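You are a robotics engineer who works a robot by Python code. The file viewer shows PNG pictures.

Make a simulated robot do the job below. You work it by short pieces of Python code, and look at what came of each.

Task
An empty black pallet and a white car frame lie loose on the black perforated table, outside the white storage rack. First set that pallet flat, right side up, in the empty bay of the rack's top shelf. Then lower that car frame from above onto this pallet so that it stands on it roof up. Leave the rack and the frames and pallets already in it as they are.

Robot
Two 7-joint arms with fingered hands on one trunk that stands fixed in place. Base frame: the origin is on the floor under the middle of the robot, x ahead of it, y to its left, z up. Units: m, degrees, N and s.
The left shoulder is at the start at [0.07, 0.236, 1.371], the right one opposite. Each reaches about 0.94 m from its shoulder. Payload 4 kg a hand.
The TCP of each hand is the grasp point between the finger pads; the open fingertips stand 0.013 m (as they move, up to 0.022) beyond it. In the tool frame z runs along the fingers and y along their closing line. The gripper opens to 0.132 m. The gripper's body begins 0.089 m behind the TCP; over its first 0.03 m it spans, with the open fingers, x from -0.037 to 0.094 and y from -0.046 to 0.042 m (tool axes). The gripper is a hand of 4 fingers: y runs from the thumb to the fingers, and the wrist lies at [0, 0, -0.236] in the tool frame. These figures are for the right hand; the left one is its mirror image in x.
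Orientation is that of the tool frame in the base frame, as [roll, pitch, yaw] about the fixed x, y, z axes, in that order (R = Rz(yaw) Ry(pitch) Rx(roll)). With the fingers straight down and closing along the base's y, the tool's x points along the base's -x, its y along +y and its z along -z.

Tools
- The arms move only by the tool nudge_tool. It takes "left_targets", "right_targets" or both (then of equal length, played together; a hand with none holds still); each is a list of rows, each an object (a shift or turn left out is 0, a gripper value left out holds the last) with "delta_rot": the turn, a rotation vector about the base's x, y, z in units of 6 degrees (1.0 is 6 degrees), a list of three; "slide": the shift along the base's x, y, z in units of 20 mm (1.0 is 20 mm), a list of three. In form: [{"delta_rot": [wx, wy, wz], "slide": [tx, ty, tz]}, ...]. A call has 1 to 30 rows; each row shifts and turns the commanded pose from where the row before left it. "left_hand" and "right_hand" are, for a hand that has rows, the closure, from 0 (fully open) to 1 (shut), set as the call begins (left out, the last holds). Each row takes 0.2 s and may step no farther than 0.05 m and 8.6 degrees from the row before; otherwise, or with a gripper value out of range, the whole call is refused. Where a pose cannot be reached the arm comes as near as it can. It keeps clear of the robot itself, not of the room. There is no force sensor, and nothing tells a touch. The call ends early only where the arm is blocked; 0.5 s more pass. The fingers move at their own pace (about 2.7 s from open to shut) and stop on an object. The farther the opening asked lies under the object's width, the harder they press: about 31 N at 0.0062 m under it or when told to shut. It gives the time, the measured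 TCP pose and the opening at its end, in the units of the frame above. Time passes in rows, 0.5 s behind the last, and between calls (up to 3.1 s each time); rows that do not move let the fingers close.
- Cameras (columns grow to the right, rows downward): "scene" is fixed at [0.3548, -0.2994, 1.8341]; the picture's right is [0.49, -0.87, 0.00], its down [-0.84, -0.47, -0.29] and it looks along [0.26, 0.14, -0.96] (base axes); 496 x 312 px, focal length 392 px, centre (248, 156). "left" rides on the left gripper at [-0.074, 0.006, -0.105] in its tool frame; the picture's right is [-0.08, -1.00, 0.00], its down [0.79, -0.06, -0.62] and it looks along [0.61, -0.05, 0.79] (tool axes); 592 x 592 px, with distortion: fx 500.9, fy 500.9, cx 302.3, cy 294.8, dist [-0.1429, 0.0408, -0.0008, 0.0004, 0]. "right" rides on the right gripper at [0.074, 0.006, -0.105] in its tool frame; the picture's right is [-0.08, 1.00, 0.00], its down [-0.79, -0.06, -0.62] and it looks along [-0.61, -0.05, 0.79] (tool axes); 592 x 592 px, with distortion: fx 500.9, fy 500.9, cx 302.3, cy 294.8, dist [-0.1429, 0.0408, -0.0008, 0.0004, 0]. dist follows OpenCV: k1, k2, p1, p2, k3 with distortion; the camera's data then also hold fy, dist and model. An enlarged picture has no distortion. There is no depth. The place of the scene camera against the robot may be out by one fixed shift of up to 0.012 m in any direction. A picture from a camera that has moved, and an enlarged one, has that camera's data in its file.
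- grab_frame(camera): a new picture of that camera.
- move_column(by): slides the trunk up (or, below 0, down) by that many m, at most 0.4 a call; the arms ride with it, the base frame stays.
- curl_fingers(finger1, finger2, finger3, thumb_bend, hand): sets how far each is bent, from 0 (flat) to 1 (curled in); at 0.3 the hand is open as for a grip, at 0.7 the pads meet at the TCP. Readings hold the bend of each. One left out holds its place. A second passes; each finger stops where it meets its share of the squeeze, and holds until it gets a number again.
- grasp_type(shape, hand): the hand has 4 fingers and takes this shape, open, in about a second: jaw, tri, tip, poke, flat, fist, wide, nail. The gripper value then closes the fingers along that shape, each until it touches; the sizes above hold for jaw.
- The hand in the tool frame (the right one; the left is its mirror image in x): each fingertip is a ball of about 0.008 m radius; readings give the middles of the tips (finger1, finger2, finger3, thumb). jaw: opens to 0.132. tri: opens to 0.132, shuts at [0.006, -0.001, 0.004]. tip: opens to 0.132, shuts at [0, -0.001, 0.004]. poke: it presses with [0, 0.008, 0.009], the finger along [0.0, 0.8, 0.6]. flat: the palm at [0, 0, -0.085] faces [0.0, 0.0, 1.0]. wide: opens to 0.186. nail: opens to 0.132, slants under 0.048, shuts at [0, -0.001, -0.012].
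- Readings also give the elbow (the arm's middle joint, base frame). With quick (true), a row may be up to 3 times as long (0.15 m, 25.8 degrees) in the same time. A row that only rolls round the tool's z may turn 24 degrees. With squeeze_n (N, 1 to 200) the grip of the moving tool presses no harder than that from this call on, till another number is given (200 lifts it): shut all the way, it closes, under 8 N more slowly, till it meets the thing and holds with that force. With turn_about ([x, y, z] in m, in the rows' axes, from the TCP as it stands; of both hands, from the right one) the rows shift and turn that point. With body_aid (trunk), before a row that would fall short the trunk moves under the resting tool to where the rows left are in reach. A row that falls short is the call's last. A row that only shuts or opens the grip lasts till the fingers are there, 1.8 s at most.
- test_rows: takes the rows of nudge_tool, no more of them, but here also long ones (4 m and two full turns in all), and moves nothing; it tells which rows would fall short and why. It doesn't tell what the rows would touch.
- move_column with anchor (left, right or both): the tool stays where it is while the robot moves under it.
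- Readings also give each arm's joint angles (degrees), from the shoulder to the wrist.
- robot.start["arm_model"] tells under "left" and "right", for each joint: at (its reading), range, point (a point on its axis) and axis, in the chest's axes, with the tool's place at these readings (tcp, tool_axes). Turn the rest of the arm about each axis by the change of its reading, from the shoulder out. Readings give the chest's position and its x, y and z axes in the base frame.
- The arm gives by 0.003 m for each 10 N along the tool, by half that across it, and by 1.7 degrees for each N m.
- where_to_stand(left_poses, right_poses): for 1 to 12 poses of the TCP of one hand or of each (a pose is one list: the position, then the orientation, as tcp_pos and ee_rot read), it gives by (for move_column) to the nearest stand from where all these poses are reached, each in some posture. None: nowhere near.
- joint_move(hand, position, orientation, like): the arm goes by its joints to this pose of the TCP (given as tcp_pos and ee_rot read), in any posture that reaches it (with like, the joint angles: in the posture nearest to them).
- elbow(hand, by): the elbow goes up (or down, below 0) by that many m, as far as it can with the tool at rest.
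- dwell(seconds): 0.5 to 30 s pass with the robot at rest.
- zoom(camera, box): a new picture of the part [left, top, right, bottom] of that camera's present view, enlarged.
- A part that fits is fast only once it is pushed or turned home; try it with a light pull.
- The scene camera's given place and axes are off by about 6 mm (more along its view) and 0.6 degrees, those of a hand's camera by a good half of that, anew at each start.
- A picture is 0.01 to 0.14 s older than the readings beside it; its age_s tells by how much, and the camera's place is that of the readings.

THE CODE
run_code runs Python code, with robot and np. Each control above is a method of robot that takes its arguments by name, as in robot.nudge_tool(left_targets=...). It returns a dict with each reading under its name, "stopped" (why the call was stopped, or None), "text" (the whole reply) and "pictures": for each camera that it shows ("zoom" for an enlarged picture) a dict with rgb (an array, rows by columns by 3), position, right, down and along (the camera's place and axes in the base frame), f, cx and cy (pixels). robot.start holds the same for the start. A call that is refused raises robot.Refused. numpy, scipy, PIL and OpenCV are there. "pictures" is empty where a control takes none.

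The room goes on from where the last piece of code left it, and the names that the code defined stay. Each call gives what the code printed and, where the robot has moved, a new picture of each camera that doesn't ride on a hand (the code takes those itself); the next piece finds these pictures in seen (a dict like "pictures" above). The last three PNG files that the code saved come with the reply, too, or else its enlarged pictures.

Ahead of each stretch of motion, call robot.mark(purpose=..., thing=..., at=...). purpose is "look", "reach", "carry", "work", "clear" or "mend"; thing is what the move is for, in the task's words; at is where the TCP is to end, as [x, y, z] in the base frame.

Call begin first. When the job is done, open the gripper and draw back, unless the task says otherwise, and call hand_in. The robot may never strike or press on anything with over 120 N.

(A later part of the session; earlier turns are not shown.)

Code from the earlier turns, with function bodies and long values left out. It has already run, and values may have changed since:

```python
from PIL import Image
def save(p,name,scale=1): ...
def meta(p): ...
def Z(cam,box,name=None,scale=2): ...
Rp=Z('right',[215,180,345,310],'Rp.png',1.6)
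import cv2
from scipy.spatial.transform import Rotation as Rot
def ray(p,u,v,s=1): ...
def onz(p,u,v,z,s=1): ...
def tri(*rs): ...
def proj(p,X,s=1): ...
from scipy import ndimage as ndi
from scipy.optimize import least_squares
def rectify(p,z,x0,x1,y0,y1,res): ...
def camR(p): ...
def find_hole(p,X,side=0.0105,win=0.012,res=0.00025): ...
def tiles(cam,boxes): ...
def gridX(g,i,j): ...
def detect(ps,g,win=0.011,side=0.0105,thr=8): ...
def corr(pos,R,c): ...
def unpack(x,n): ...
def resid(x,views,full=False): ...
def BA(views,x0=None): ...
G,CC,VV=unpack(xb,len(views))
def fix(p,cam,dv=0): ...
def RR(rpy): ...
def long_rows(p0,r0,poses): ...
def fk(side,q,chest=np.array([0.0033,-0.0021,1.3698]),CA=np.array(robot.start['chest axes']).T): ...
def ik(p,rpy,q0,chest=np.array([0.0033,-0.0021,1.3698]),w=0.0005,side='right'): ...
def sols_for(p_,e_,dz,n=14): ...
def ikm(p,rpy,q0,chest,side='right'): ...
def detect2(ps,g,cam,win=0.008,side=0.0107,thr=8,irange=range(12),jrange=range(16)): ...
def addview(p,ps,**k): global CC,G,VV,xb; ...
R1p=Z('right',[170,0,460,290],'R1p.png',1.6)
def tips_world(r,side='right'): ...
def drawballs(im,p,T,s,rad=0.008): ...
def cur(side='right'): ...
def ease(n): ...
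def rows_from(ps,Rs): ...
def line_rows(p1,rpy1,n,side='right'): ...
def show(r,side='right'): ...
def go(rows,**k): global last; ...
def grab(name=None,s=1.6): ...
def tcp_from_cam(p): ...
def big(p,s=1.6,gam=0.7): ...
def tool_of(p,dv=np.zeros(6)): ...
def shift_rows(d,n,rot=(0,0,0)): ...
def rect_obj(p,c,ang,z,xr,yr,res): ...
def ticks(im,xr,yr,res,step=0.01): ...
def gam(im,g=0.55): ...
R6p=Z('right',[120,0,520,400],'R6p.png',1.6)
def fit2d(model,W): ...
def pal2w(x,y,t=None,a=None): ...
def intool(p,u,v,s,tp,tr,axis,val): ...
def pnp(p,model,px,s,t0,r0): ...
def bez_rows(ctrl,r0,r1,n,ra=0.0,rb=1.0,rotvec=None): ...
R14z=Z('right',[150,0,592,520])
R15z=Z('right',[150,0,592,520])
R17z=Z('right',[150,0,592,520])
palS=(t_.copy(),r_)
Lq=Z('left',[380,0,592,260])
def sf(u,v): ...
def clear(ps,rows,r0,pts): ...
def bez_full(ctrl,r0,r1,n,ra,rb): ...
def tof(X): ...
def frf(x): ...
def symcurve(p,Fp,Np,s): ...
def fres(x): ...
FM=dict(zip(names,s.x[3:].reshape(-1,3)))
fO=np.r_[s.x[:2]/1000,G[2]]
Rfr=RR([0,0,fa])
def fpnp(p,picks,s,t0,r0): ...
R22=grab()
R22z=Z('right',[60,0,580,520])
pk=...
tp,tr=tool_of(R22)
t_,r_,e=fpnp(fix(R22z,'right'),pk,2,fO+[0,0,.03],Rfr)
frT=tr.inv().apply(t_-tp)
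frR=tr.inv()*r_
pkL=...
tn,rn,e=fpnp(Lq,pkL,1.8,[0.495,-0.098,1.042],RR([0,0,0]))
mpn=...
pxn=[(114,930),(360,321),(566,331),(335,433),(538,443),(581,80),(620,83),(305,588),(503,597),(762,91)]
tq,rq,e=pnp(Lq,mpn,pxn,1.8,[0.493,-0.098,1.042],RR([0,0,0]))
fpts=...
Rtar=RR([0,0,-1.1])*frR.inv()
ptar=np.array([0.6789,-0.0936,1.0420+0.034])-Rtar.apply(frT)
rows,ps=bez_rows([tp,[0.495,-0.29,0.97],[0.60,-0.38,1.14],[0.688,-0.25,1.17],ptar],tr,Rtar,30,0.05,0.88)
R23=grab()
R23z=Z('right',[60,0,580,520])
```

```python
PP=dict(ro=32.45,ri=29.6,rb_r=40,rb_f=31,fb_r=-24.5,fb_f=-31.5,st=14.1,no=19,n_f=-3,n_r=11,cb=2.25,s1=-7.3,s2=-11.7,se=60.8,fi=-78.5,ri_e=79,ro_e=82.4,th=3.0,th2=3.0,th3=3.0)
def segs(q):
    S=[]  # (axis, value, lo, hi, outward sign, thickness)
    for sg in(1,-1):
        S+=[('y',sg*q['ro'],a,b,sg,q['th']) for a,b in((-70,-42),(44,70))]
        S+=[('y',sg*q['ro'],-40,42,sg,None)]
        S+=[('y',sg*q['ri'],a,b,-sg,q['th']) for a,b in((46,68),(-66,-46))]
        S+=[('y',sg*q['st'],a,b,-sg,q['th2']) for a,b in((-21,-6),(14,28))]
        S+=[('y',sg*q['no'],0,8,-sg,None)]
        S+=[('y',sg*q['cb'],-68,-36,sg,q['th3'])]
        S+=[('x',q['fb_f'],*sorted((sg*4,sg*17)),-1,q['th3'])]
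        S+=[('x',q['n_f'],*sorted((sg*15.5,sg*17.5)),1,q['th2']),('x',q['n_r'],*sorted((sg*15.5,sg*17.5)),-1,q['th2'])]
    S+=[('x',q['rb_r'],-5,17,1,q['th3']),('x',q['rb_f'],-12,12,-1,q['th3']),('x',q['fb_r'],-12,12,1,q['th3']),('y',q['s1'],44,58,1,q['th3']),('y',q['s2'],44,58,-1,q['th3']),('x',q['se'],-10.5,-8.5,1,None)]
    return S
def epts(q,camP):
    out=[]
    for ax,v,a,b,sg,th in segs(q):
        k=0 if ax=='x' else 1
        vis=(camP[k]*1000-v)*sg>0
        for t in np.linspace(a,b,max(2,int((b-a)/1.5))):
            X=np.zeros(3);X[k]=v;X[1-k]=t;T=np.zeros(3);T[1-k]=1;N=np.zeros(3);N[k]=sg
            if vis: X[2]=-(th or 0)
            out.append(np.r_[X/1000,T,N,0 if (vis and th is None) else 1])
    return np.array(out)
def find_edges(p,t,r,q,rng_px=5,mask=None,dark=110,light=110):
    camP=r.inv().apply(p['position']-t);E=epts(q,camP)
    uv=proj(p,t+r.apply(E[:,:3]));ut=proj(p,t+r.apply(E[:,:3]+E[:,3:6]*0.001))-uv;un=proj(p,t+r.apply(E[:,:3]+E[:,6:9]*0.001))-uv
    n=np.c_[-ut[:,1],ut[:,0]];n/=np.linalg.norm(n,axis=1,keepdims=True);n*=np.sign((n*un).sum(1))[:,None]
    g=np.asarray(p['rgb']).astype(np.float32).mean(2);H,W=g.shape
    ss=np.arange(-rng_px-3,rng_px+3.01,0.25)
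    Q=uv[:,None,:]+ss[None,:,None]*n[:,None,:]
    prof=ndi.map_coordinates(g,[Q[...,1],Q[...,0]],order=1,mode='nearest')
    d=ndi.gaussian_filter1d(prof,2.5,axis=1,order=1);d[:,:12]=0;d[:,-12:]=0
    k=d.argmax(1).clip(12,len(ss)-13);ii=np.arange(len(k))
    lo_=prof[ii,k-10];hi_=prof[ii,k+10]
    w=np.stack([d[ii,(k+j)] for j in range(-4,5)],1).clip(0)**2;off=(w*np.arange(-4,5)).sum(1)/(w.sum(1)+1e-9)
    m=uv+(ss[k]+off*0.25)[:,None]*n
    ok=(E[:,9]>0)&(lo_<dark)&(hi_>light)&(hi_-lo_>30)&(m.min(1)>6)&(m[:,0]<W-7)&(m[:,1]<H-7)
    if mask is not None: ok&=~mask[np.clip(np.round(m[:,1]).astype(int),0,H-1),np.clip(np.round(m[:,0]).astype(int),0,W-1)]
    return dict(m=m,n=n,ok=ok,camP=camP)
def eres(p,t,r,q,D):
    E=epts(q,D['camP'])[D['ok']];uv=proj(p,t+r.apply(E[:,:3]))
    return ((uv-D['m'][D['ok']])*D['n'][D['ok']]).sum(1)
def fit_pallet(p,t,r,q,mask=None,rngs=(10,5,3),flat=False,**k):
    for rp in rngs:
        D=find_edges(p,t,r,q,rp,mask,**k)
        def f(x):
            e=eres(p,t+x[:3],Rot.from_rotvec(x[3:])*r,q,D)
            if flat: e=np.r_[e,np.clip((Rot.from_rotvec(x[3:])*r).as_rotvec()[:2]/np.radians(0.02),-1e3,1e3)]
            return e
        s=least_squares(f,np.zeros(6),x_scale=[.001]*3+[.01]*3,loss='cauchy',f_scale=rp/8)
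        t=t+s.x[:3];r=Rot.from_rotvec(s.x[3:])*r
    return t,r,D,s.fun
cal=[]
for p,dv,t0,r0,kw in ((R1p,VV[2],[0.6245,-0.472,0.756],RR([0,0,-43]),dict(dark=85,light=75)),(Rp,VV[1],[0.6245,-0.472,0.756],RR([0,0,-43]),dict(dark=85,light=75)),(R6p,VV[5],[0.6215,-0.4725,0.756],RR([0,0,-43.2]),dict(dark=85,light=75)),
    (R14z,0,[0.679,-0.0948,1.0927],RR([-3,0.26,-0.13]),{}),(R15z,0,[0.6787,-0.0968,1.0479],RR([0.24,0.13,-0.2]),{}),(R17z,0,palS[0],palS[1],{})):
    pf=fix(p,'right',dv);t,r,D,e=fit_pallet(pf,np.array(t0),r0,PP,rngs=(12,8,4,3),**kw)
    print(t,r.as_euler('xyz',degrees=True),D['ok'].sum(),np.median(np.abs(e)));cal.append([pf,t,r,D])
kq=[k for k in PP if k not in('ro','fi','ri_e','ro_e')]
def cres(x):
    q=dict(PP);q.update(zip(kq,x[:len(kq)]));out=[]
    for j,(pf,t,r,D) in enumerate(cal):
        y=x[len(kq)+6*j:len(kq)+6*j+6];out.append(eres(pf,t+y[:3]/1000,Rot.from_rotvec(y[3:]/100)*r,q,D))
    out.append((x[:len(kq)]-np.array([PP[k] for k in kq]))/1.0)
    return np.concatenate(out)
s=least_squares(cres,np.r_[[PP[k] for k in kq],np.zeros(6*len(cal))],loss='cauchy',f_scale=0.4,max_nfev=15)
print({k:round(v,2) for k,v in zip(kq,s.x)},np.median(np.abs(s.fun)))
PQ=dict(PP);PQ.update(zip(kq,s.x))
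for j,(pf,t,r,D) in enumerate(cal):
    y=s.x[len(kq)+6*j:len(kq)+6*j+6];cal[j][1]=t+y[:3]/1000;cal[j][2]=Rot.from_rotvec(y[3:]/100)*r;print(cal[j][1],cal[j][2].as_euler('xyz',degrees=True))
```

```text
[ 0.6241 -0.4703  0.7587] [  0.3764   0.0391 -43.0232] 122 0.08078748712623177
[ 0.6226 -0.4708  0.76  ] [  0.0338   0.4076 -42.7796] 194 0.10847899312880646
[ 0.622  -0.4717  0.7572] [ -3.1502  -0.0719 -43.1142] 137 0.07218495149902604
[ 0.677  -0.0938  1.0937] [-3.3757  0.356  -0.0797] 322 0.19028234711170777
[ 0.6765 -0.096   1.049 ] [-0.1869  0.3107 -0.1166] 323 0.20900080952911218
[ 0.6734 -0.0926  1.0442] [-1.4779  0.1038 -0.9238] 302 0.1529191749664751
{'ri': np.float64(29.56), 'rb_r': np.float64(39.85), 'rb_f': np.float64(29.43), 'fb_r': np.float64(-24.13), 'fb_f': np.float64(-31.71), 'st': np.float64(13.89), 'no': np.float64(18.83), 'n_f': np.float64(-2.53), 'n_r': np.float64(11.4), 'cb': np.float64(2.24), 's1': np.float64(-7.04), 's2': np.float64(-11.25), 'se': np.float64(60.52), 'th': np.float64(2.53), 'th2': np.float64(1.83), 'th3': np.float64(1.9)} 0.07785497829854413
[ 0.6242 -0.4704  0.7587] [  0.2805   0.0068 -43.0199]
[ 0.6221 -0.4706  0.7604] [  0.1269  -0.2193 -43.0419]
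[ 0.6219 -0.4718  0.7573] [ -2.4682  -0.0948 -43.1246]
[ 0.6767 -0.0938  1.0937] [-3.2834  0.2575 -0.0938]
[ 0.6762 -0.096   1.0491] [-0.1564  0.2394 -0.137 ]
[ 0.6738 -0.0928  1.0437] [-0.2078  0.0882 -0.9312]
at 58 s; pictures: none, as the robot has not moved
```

```python
kq=[k for k in PP if k not in('fi','ri_e','ro_e')]
def cres(x):
    q=dict(PP);q.update(zip(kq,x[:len(kq)]));out=[]
    for j,(pf,t,r,D) in enumerate(cal):
        y=x[len(kq)+6*j:len(kq)+6*j+6];tt=t+y[:3]/1000;rr=Rot.from_rotvec(y[3:]/100)*r
        out.append(eres(pf,tt,rr,q,D))
        if j<3: out.append(np.r_[(tt[2]-G[2]-0.0061)/0.0002*np.ones(6),np.repeat(rr.as_euler('xyz',degrees=True)[:2]/0.1,6)]*0.2)
    out.append((x[:len(kq)]-np.array([PP[k] for k in kq]))/2.0*0.3)
    return np.concatenate(out)
for it in range(2):
    for j in range(3):
        pf,t,r,D=cal[j]
        if it==0:
            d=t-pf['position'];t=pf['position']+d*(G[2]+0.0061-pf['position'][2])/d[2];r=RR([0,0,r.as_euler('xyz',degrees=True)[2]])
        cal[j]=[pf,t,r,find_edges(pf,t,r,PQ,5,None,dark=85,light=75)]
    s=least_squares(cres,np.r_[[PQ[k] for k in kq],np.zeros(6*len(cal))],loss='cauchy',f_scale=0.4,max_nfev=25)
    PQ.update(zip(kq,s.x))
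    for j,(pf,t,r,D) in enumerate(cal):
        y=s.x[len(kq)+6*j:len(kq)+6*j+6];cal[j][1]=t+y[:3]/1000;cal[j][2]=Rot.from_rotvec(y[3:]/100)*r
print({k:round(float(PQ[k]),2) for k in kq},np.median(np.abs(s.fun)))
for c in cal: print(c[1],c[2].as_euler('xyz',degrees=True))
g22=np.asarray(R22z['rgb']).astype(np.float32).mean(2)
lab,n=ndi.label(g22>150);fm=lab==lab[190,250]
fmask=ndi.binary_dilation(fm,iterations=3).astype(np.uint8)
cv2.fillPoly(fmask,[np.array([[0,300],[120,265],[165,268],[185,320],[150,420],[0,592]]),np.array([[350,280],[380,255],[592,320],[592,592],[460,592],[410,370],[350,320]])],1)
fmask=fmask>0
f23=fix(R23z,'right')
t,r,D,e=fit_pallet(f23,np.array([0.6764,-0.0936,1.042]),RR([0,0,-1.0]),PQ,fmask,rngs=(14,8,4,3));print(t,r.as_euler('xyz',degrees=True),D['ok'].sum(),np.median(np.abs(e)))
def showfit(p,t,r,D,extra=None,s=2,name='ov.png'):
    im=big(p,s,1.0);E=epts(PQ,D['camP']);uv=proj(p,t+r.apply(E[:,:3]),s)
    for u,ok in zip(uv,D['ok']):
        if np.abs(u).max()<5000: cv2.circle(im,(int(round(u[0])),int(round(u[1]))),1,(0,255,0) if ok else (255,0,0),-1)
    if extra is not None:
        for u in proj(p,extra,s): cv2.circle(im,(int(round(u[0])),int(round(u[1]))),3,(0,0,255),1)
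    Image.fromarray(im[:950,150:850]).save(name)
tp,tr=tool_of(R23)
fpts3=np.array([FM[n]*[1,sg,1]/1000 for n in FM for sg in(1,-1)])
pk=[('rf2f',1,338,416),('rf2f',-1,663,393),('rf2r',1,329,382),('rf2r',-1,669,356),('rf1f',1,395,689),('rf1f',-1,672,672),('cowlf',1,394,769),('bump',1,426,813),('bump',-1,711,801),('deckf',1,250,132),('deckf',-1,712,93),('ftop',1,425,900),('ftop',-1,716,888)]
tf,rf,e=fpnp(f23,pk,2,tp+tr.apply(frT),tr*frR);print(tf,rf.as_euler('xyz',degrees=True),np.abs(e).max())
print('frame rel pallet',r.inv().apply(tf-t)*1000,(r.inv()*rf).as_euler('xyz',degrees=True))
showfit(f23,t,r,D,tf+rf.apply(fpts3))
```

```text
{'ro': 32.81, 'ri': 29.85, 'rb_r': 40.37, 'rb_f': 29.49, 'fb_r': -24.32, 'fb_f': -32.15, 'st': 14.02, 'no': 19.01, 'n_f': -2.46, 'n_r': 11.38, 'cb': 2.29, 's1': -7.06, 's2': -11.38, 'se': 61.26, 'th': 2.47, 'th2': 1.68, 'th3': 1.6} 0.07330574824336059
[ 0.6248 -0.471   0.7562] [ -0.0059   0.008  -43.0095]
[ 0.625  -0.4711  0.7558] [ -0.1009  -0.0161 -42.9639]
[ 0.6219 -0.4723  0.756 ] [  0.0003  -0.0722 -43.1181]
[ 0.6775 -0.0937  1.0925] [-3.1496  0.2536 -0.0939]
[ 0.6771 -0.0958  1.0479] [-0.0098  0.2258 -0.143 ]
[ 0.6747 -0.0926  1.0425] [-0.0362  0.0762 -0.9378]
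[ 0.6764 -0.0914  1.0426] [ 0.6978 -0.578  -1.0153] 194 0.10942486068555037
[ 0.6783 -0.094   1.0757] [ 0.3636  0.2678 -0.9527] 2.3
frame rel pallet [ 2.2924 -2.1203 33.1085] [-0.3336  0.8465  0.0523]
at 58 s; pictures: ov.png
```

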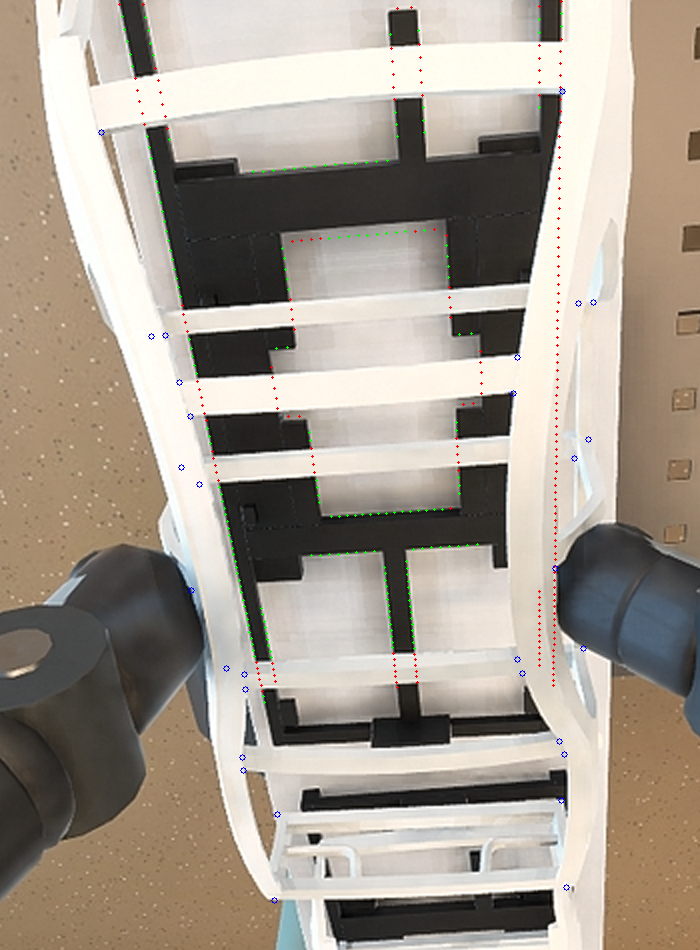

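```python
PQ['rb_f']=31.3
for flat in (False,True):
    t,r,D,e=fit_pallet(f23,np.array([0.6764,-0.0914,1.0426]),RR([0,0,-1.0]),PQ,fmask,rngs=(6,4,3),flat=flat);print(t,r.as_euler('xyz',degrees=True),D['ok'].sum(),np.median(np.abs(e)))
    print('frame rel pallet',r.inv().apply(tf-t)*1000,(r.inv()*rf).as_euler('xyz',degrees=True))
# pins from the close pictures
pf,tq,rq,_=cal[5]
def rect_pose(p,t,r,z,xr,yr,res):
    xs=np.arange(xr[0],xr[1],res);ys=np.arange(yr[1],yr[0],-res);X,Y=np.meshgrid(xs,ys)
    uv=proj(p,t+r.apply(np.stack([X.ravel(),Y.ravel(),np.full(X.size,z)],1)))
    return cv2.remap(np.asarray(p['rgb']).astype(np.uint8),uv[:,0].reshape(X.shape).astype(np.float32),uv[:,1].reshape(X.shape).astype(np.float32),cv2.INTER_CUBIC)
rowsI=[]
for z in (0.002,0.0):
  ims=[]
  for c,sy in((cal[0],1),(cal[0],-1),(cal[2],1),(cal[2],-1)):
    xr=(-0.027,-0.013);yr=tuple(sorted((sy*0.022,sy*0.036)))
    im=rect_pose(c[0],c[1],c[2],z,xr,yr,0.00005);im=np.clip((im.astype(float)-15)*3.2,0,255).astype(np.uint8)[:280,:280]
    ims.append(ticks(im,xr,yr,0.00005,0.002))
  rowsI.append(np.hstack(ims))
Image.fromarray(np.vstack(rowsI)).save('ov.png')
```

```text
[ 0.6764 -0.0914  1.0426] [ 0.6378 -0.7019 -1.0371] 200 0.12173148740674031
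frame rel pallet [ 2.4145 -2.1613 33.1006] [-0.2732  0.9706  0.0736]
[ 0.6764 -0.0914  1.0428] [ 0.0005 -0.0021 -0.9063] 200 0.12178618630384441
frame rel pallet [ 1.9938 -2.5477 32.8351] [ 0.3631  0.2698 -0.0463]
at 58 s; pictures: ov.png
```

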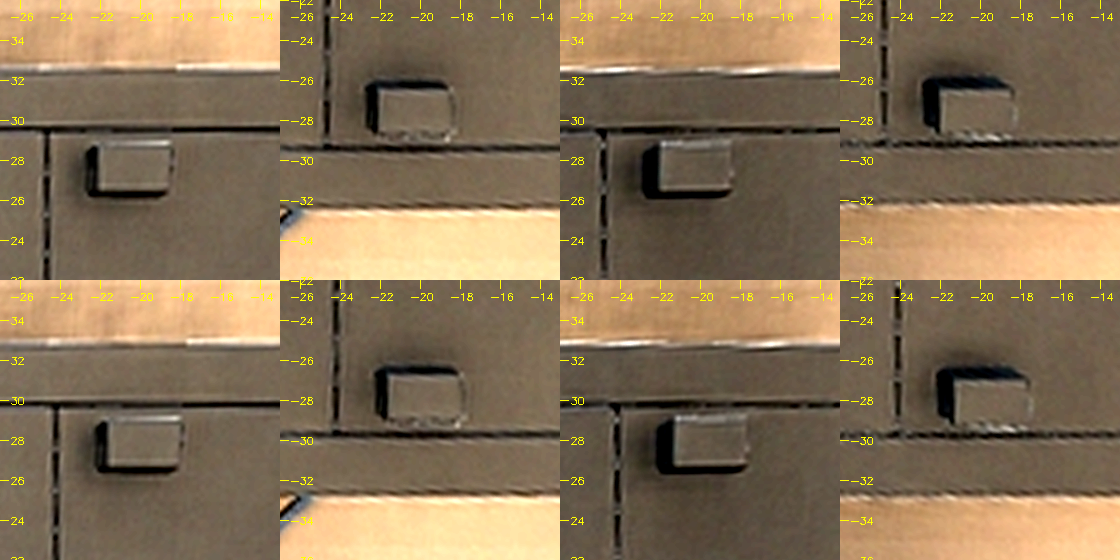

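```python
go(shift_rows([0.0003,0.0023,-0.0275],7,rot=(-0.15,-0.3,0)))
R24=grab();print(tool_of(R24)[0])
R24z=Z('right',[60,0,580,520])
camT=lambda p,t,r:(camR(p).T@(t-p['position']),Rot.from_matrix(camR(p).T)*r)
fcT,fcR=camT(f23,tf,rf)
def measure(pz,t0,r0,rngs=(14,8,4,3),show_=True):
    pf=fix(pz,'right');Rc=Rot.from_matrix(camR(pf))
    tf=pf['position']+Rc.apply(fcT);rf=Rc*fcR
    for flat in (False,True):
        t,r,D,e=fit_pallet(pf,np.array(t0),r0,PQ,fmask,rngs=rngs,flat=flat);print('pallet',t,r.as_euler('xyz',degrees=True),D['ok'].sum(),round(np.median(np.abs(e)),3))
        print('  frame rel pallet',r.inv().apply(tf-t)*1000,(r.inv()*rf).as_euler('xyz',degrees=True))
    if show_: showfit(pf,t,r,D,tf+rf.apply(fpts3))
    return t,r,tf,rf
t,r,tf,rf=measure(R24z,t,r)
```

```text
t 59.9 stopped None
  tcp_pos [0.682, -0.0928, 1.0933]
  ee_rot [-179.3, -0.9, -1.5]
  width 0.0424
  bend [0.18, 0.58, 0.18, 0.57]
  fingertips [[0.0232, 0.087, -0.0018], [0.0002, 0.0286, 0.0054], [-0.0234, 0.087, -0.0011], [-0.0004, -0.0309, 0.0043]]
  joint angles [115.9, -0.2, -134.2, 53.7, -67.3, 45.8, -125.0]
  chest [0.0049, -0.0009, 1.3011] left [0.4853, -0.0131, 1.2008]
[ 0.6818 -0.0924  1.0924]
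pallet [ 0.6771 -0.0914  1.0416] [ 0.3094 -0.4266 -1.0894] 122 0.133
  frame rel pallet [3.3158 0.2314 5.2489] [-0.3917  0.4864  0.0309]
pallet [ 0.677  -0.0913  1.0414] [ 0.0008 -0.0019 -0.9917] 121 0.222
  frame rel pallet [3.3498 0.1252 5.4772] [-0.0833  0.0615 -0.0643]
at 60 s; pictures: scene, ov.png
```

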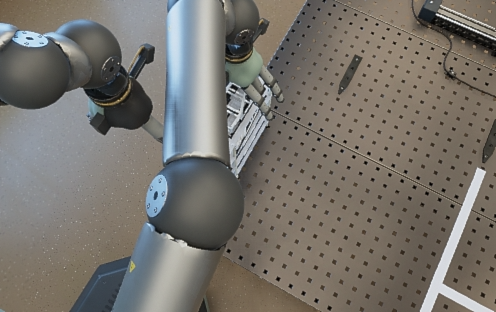

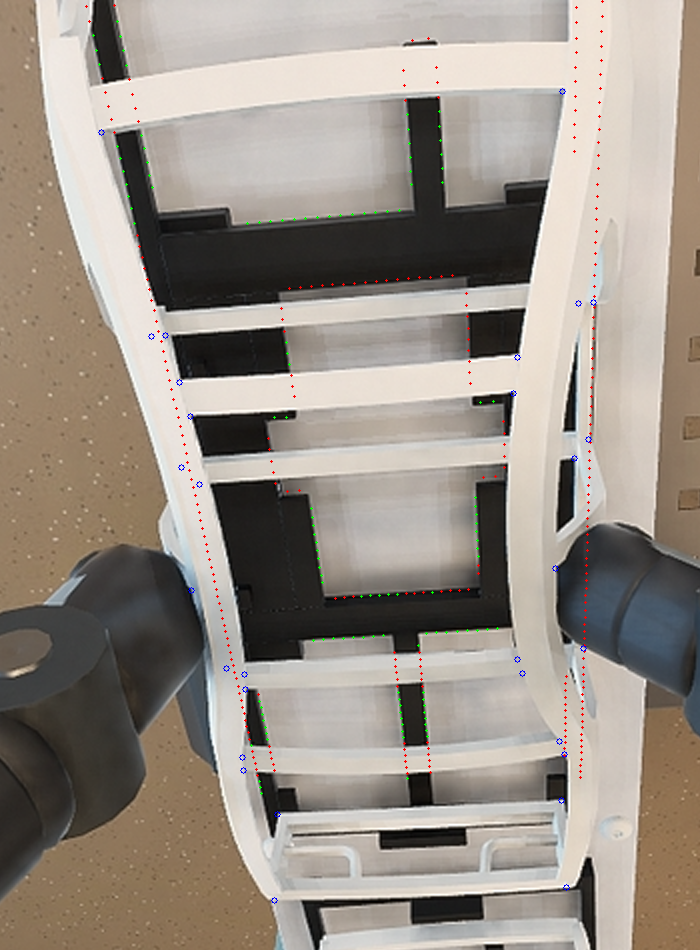

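```python
a1=Z('right',[335,120,435,270]);a2=Z('right',[215,330,415,430])
i1=big(a1,2,1.0);f1=fix(a1,'right')
def dots(im,p,X,col,s=2):
    for u in proj(p,X,s): cv2.circle(im,(int(round(u[0])),int(round(u[1]))),2,col,-1)
xs_=np.linspace(5,25,6)
dots(i1,f1,tf+rf.apply([[x/1000,-0.03145,0.0035] for x in xs_]),(0,0,255));dots(i1,f1,tf+rf.apply([[x/1000,-0.0294,0.0035] for x in xs_]),(0,200,255));dots(i1,f1,tf+rf.apply([[x/1000,-0.0294,0.0] for x in xs_]),(255,0,255))
dots(i1,f1,t+r.apply([[x/1000,-0.0327,0] for x in xs_+1]),(255,0,0));dots(i1,f1,t+r.apply([[x/1000,-0.0289,0.002] for x in (18.5,22.3)]),(0,255,0))
Image.fromarray(i1).save('ov.png');Image.fromarray(big(a2,2,1.0)[250:950]).save('ov2.png')
```

```text
at 60 s; pictures: ov.png, ov2.png
```

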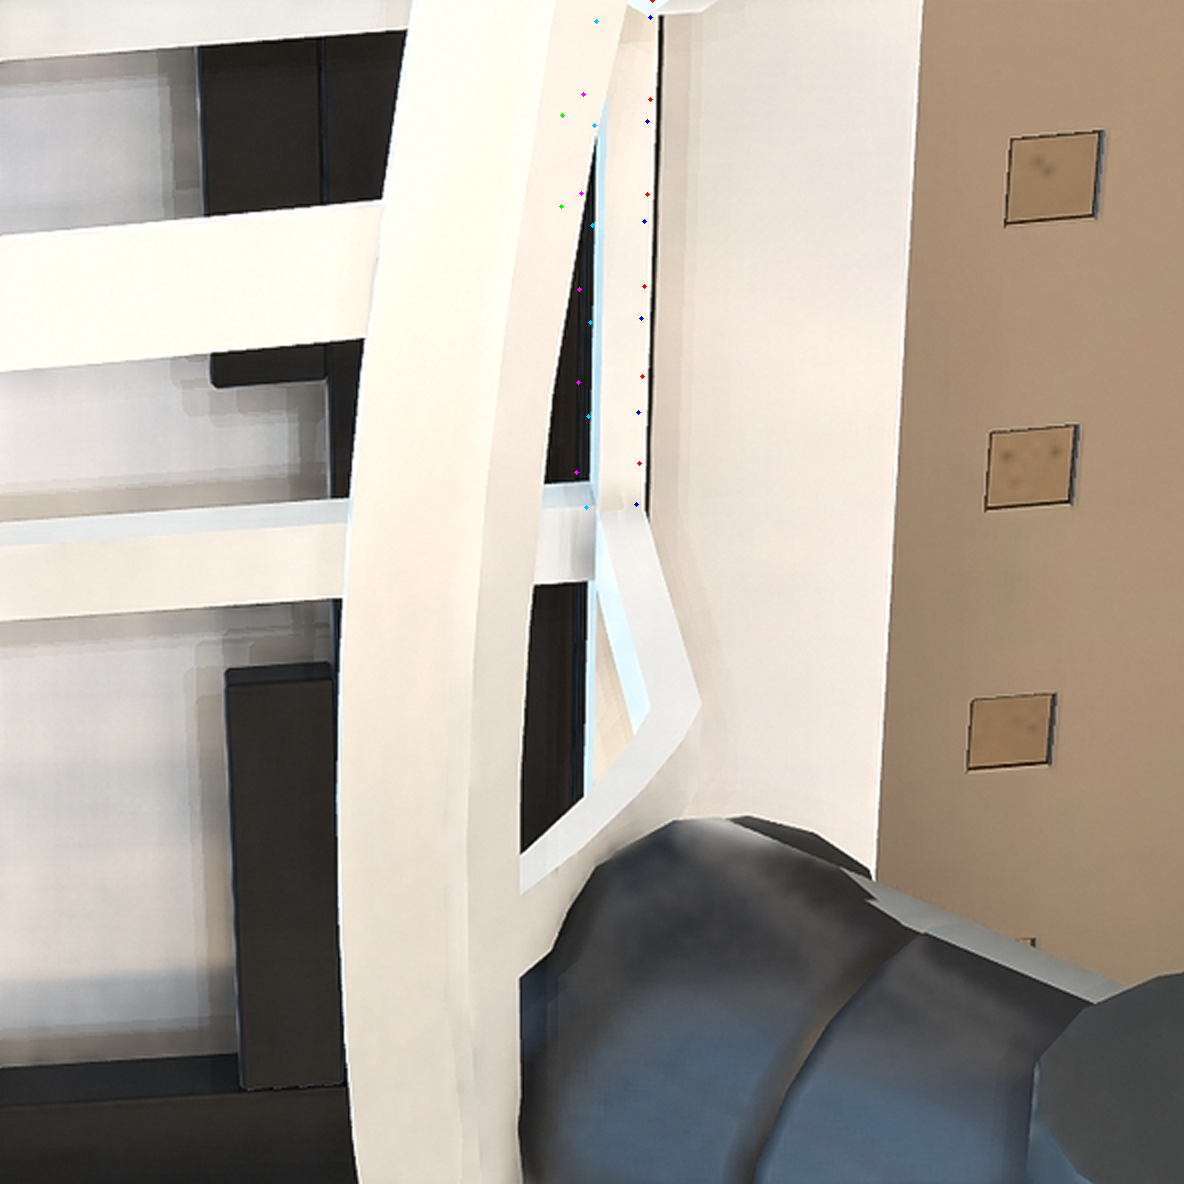

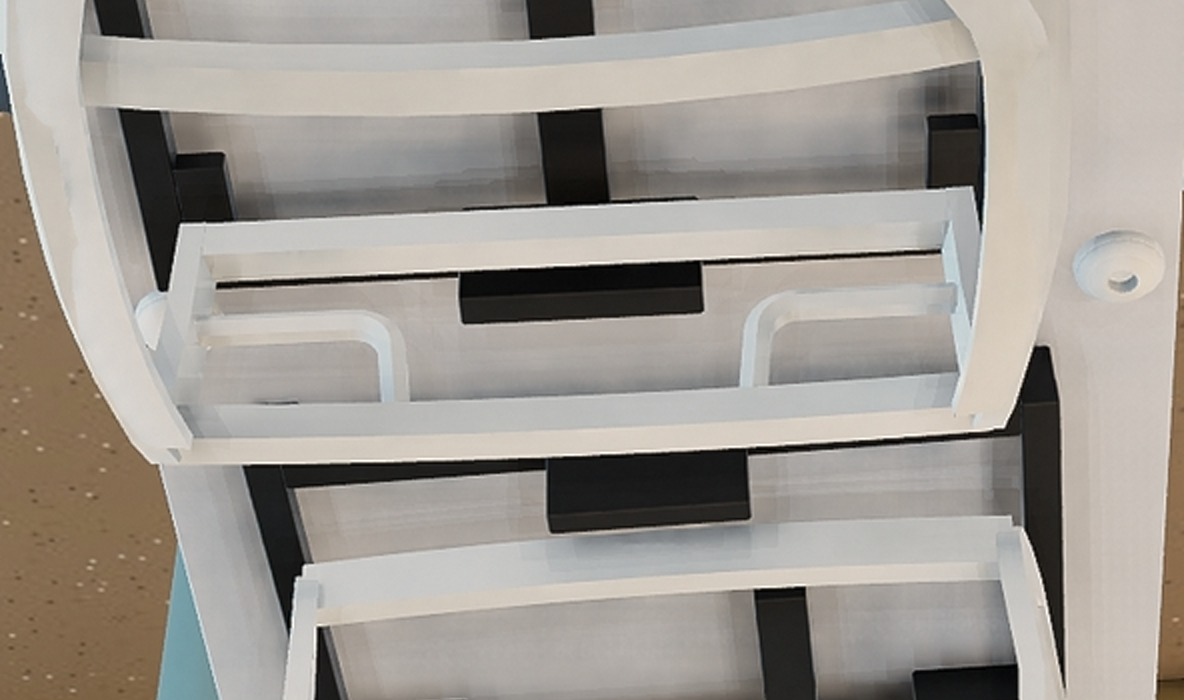

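```python
go(shift_rows([-0.0006,-0.0002,-0.0026],2))
R25=grab();print(tool_of(R25)[0])
R25z=Z('right',[60,0,580,520])
t,r,tf,rf=measure(R25z,t,r,rngs=(6,4,3))
```

```text
t 60.7 stopped None
  tcp_pos [0.6806, -0.0926, 1.0929]
  ee_rot [-179.3, -0.9, -1.5]
  width 0.0424
  bend [0.18, 0.58, 0.18, 0.57]
  fingertips [[0.0232, 0.087, -0.0018], [0.0002, 0.0286, 0.0054], [-0.0234, 0.087, -0.0011], [-0.0004, -0.0309, 0.0043]]
  joint angles [115.9, 0.0, -133.9, 54.1, -67.3, 45.4, -124.7]
  chest [0.0048, -0.0008, 1.3011] left [0.4854, -0.0131, 1.2008]
[ 0.681  -0.0926  1.0906]
pallet [ 0.6771 -0.0916  1.0411] [ 0.2639 -0.4752 -1.0677] 112 0.134
  frame rel pallet [2.5918 0.0802 3.9627] [-0.4358  0.4328  0.021 ]
pallet [ 0.6771 -0.0916  1.0413] [ 0.0004 -0.0013 -0.9884] 114 0.155
  frame rel pallet [2.5641 0.0593 3.7786] [-0.1725 -0.0412 -0.0563]
at 61 s; pictures: scene, ov.png
```

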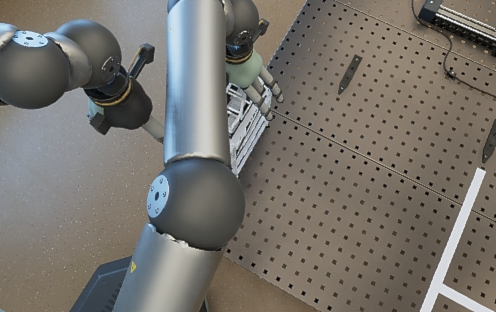

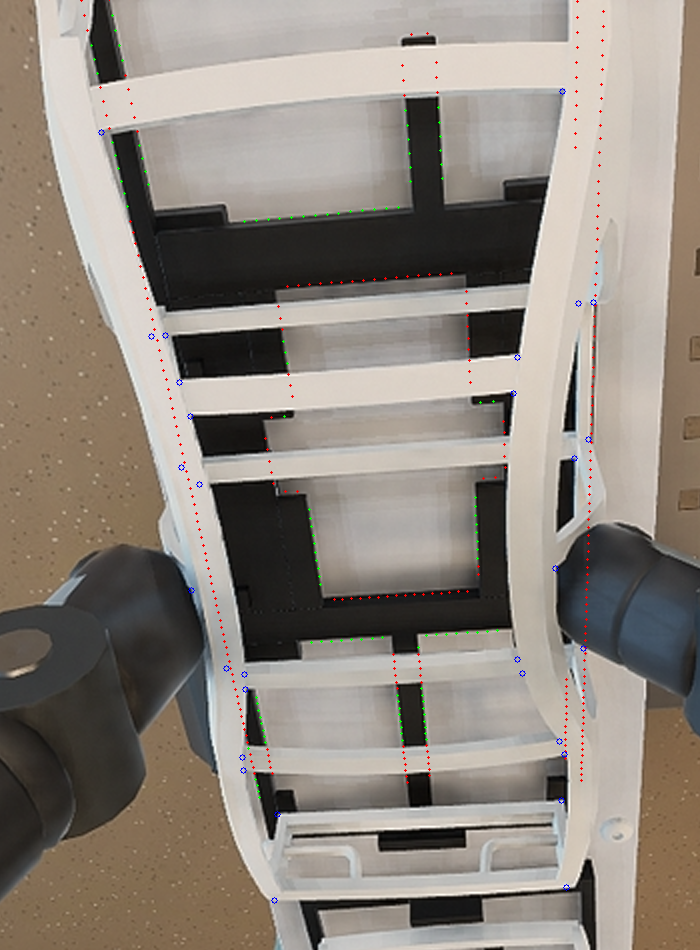

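```python
go(shift_rows([0,0,-0.0042],4))
R26=grab();print(tool_of(R26)[0])
R26z=Z('right',[60,0,580,520])
t,r,tf,rf=measure(R26z,t,r,rngs=(8,4,3))
a1=Z('right',[335,120,435,270]);a2=Z('right',[215,330,415,430])
Image.fromarray(np.vstack([big(a1,2,1.0)[:900],big(a2,2,1.0)[350:800]])).save('ov2.png')
```

```text
t 61.6 stopped None
  tcp_pos [0.6806, -0.0945, 1.0888]
  ee_rot [-179.3, -0.9, -1.5]
  width 0.0424
  bend [0.18, 0.58, 0.18, 0.57]
  fingertips [[0.0232, 0.087, -0.0018], [0.0002, 0.0286, 0.0054], [-0.0234, 0.087, -0.0011], [-0.0004, -0.0309, 0.0043]]
  joint angles [115.7, 0.3, -133.7, 54.6, -67.1, 44.8, -124.5]
  chest [0.0049, -0.0009, 1.3011] left [0.4854, -0.0131, 1.2007]
[ 0.6799 -0.0927  1.0891]
pallet [ 0.6764 -0.0915  1.0429] [ 0.3098 -0.3867 -0.9789] 110 0.178
  frame rel pallet [ 2.0219 -0.1058  0.6039] [-0.4484  0.4478  0.0194]
pallet [ 0.6764 -0.0915  1.0427] [ 0.0007 -0.0016 -0.9209] 111 0.256
  frame rel pallet [ 2.0877 -0.1499  0.803 ] [-0.1395  0.0626 -0.0362]
at 62 s; pictures: scene, ov.png, ov2.png
```

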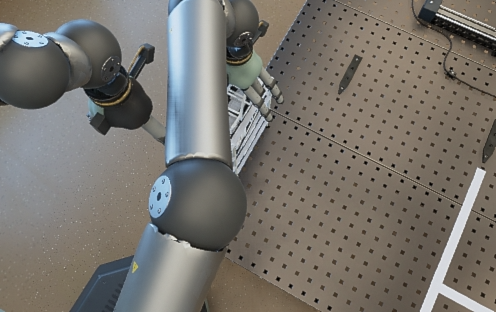

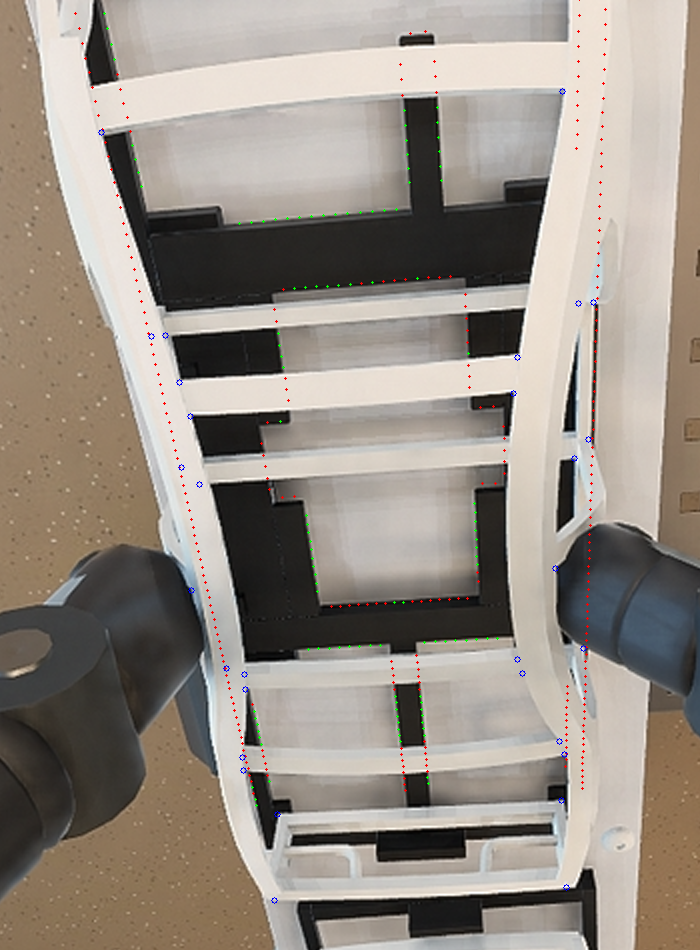

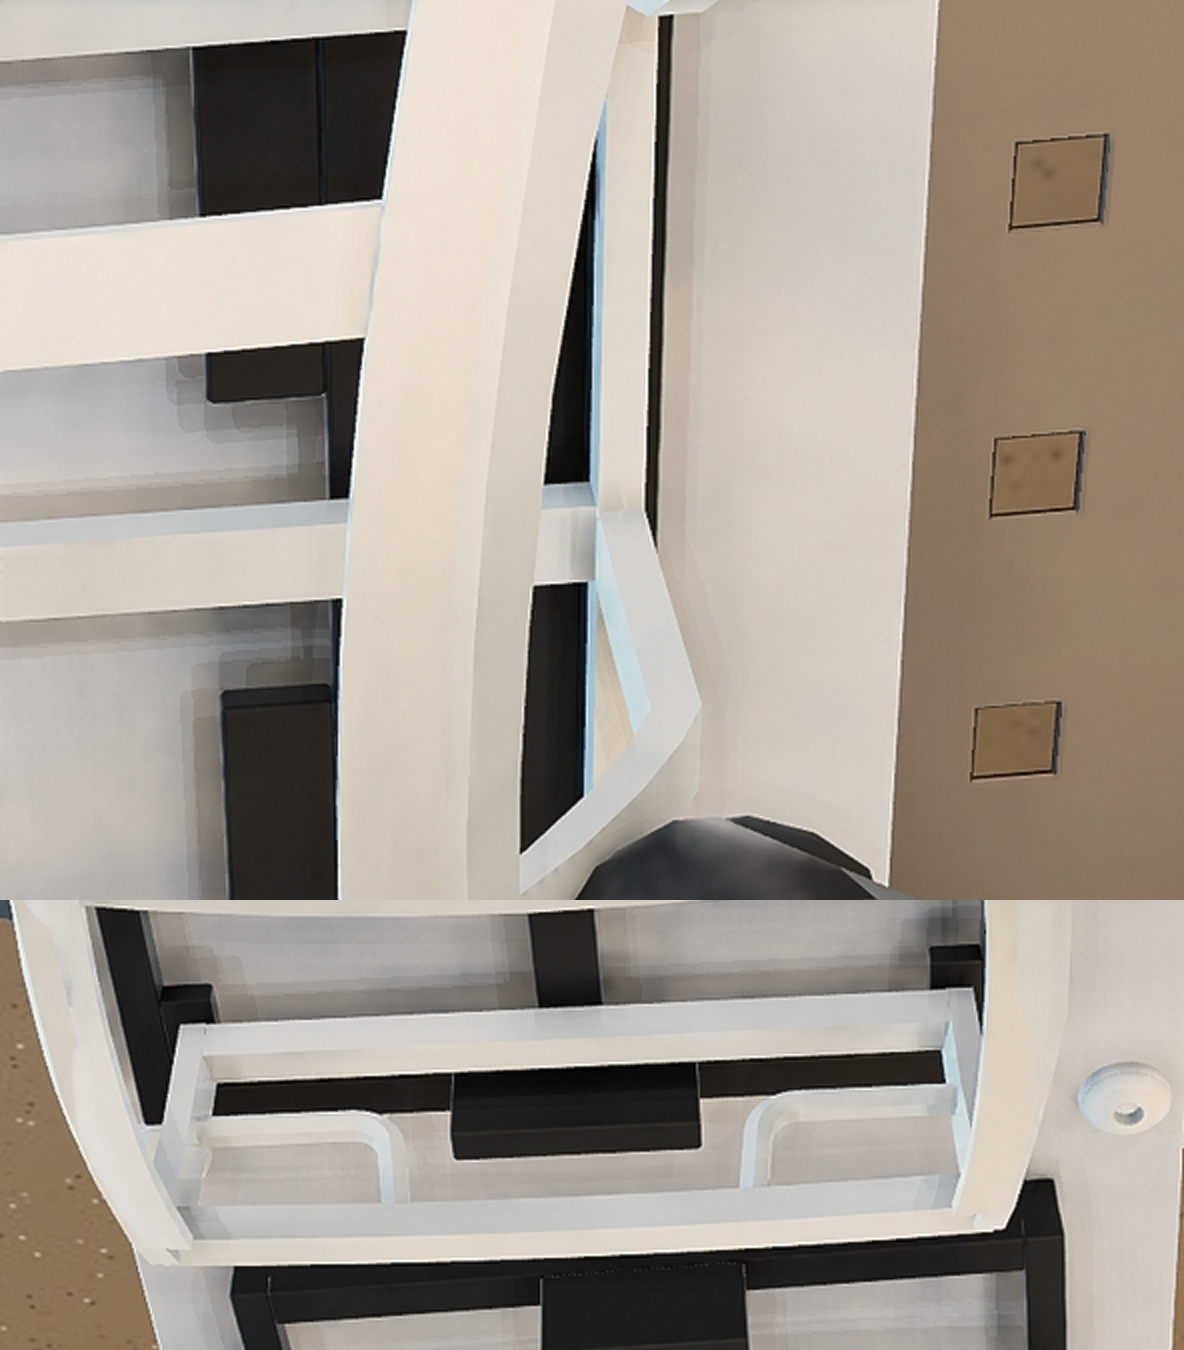

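```python
go(shift_rows([0.0003,0.0001,-0.0015],2))
R27=grab();print(tool_of(R27)[0])
R27z=Z('right',[60,0,580,520])
t,r,tf,rf=measure(R27z,t,r,rngs=(8,4,3),show_=False)
b1=Z('right',[335,120,435,270]);b2=Z('right',[215,330,415,430])
Image.fromarray(np.vstack([big(b1,2,1.0)[:900],big(b2,2,1.0)[350:800]])).save('ov2.png')
```

```text
t 62.2 stopped None
  tcp_pos [0.6809, -0.093, 1.0878]
  ee_rot [-179.3, -1.0, -1.6]
  width 0.0424
  bend [0.18, 0.58, 0.18, 0.57]
  fingertips [[0.0232, 0.087, -0.0018], [-0.0001, 0.0272, 0.005], [-0.0234, 0.087, -0.0011], [-0.0004, -0.0309, 0.0043]]
  joint angles [115.5, 0.2, -133.7, 54.4, -66.9, 44.8, -124.4]
  chest [0.0046, -0.0009, 1.3011] left [0.4851, -0.0132, 1.2009]
[ 0.6811 -0.0928  1.0868]
pallet [ 0.6777 -0.0919  1.0421] [ 0.0453 -0.5936 -0.8525] 118 0.182
  frame rel pallet [ 2.0845  0.1708 -0.8488] [-0.1495  0.5362 -0.0073]
pallet [ 0.6776 -0.0919  1.0422] [ 0.0001 -0.0013 -0.7813] 118 0.156
  frame rel pallet [ 2.1405  0.1773 -0.9276] [-0.1042 -0.0561 -0.0781]
at 62 s; pictures: scene, ov2.png
```

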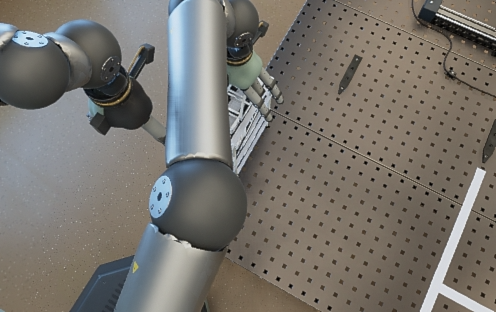

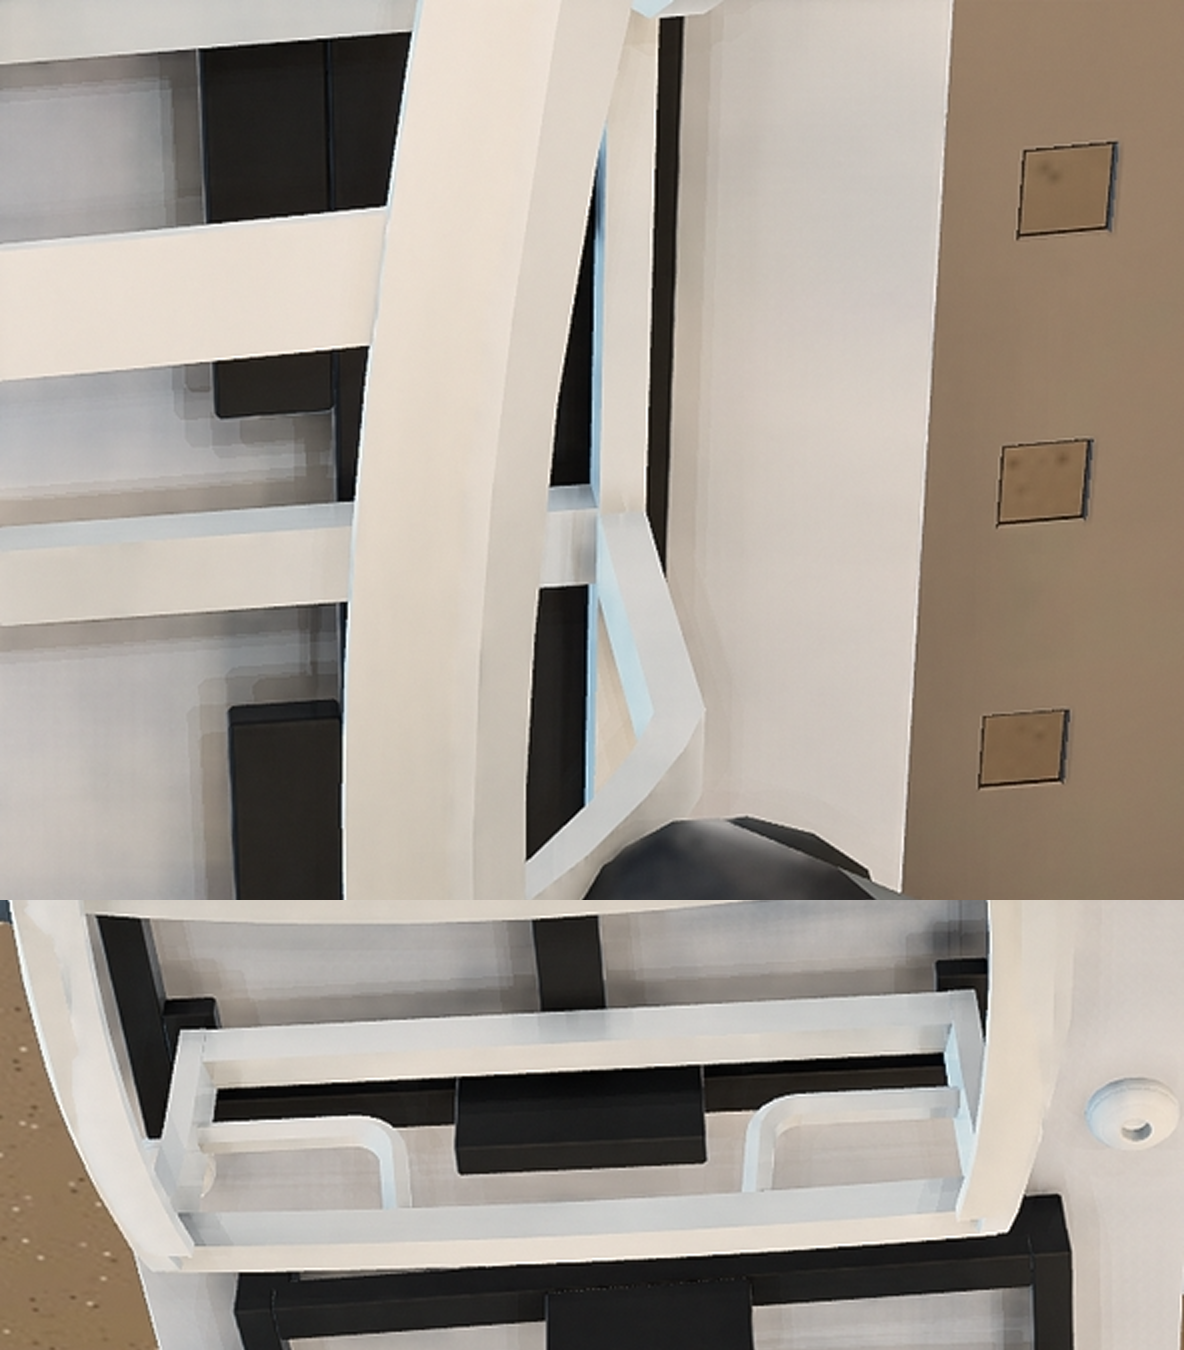

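```python
robot.mark(purpose='clear',thing='white car frame',at=[0.665,-0.28,1.15])
go([{'slide':[0,0,0]}]*4,right_hand=0.35)
R28=grab();print(tool_of(R28)[0])
R28z=Z('right',[60,0,580,520]);Image.fromarray(big(R28z,2,1.1)).save('R28z.png')
```

```text
t 64.5 stopped None
  tcp_pos [0.6812, -0.0939, 1.0876]
  ee_rot [-179.3, -0.9, -1.5]
  width 0.0856
  bend [0.03, 0.44, 0.0, 0.44]
  fingertips [[0.0232, 0.1004, -0.0098], [0.0008, 0.0501, 0.0059], [-0.0232, 0.1031, -0.0136], [-0.0006, -0.052, 0.0047]]
  joint angles [115.4, 0.2, -133.7, 54.4, -66.9, 44.7, -124.4]
  chest [0.0048, -0.0008, 1.3011] left [0.4854, -0.0131, 1.2008]
[ 0.6807 -0.0921  1.0862]
at 65 s; pictures: scene, R28z.png
```

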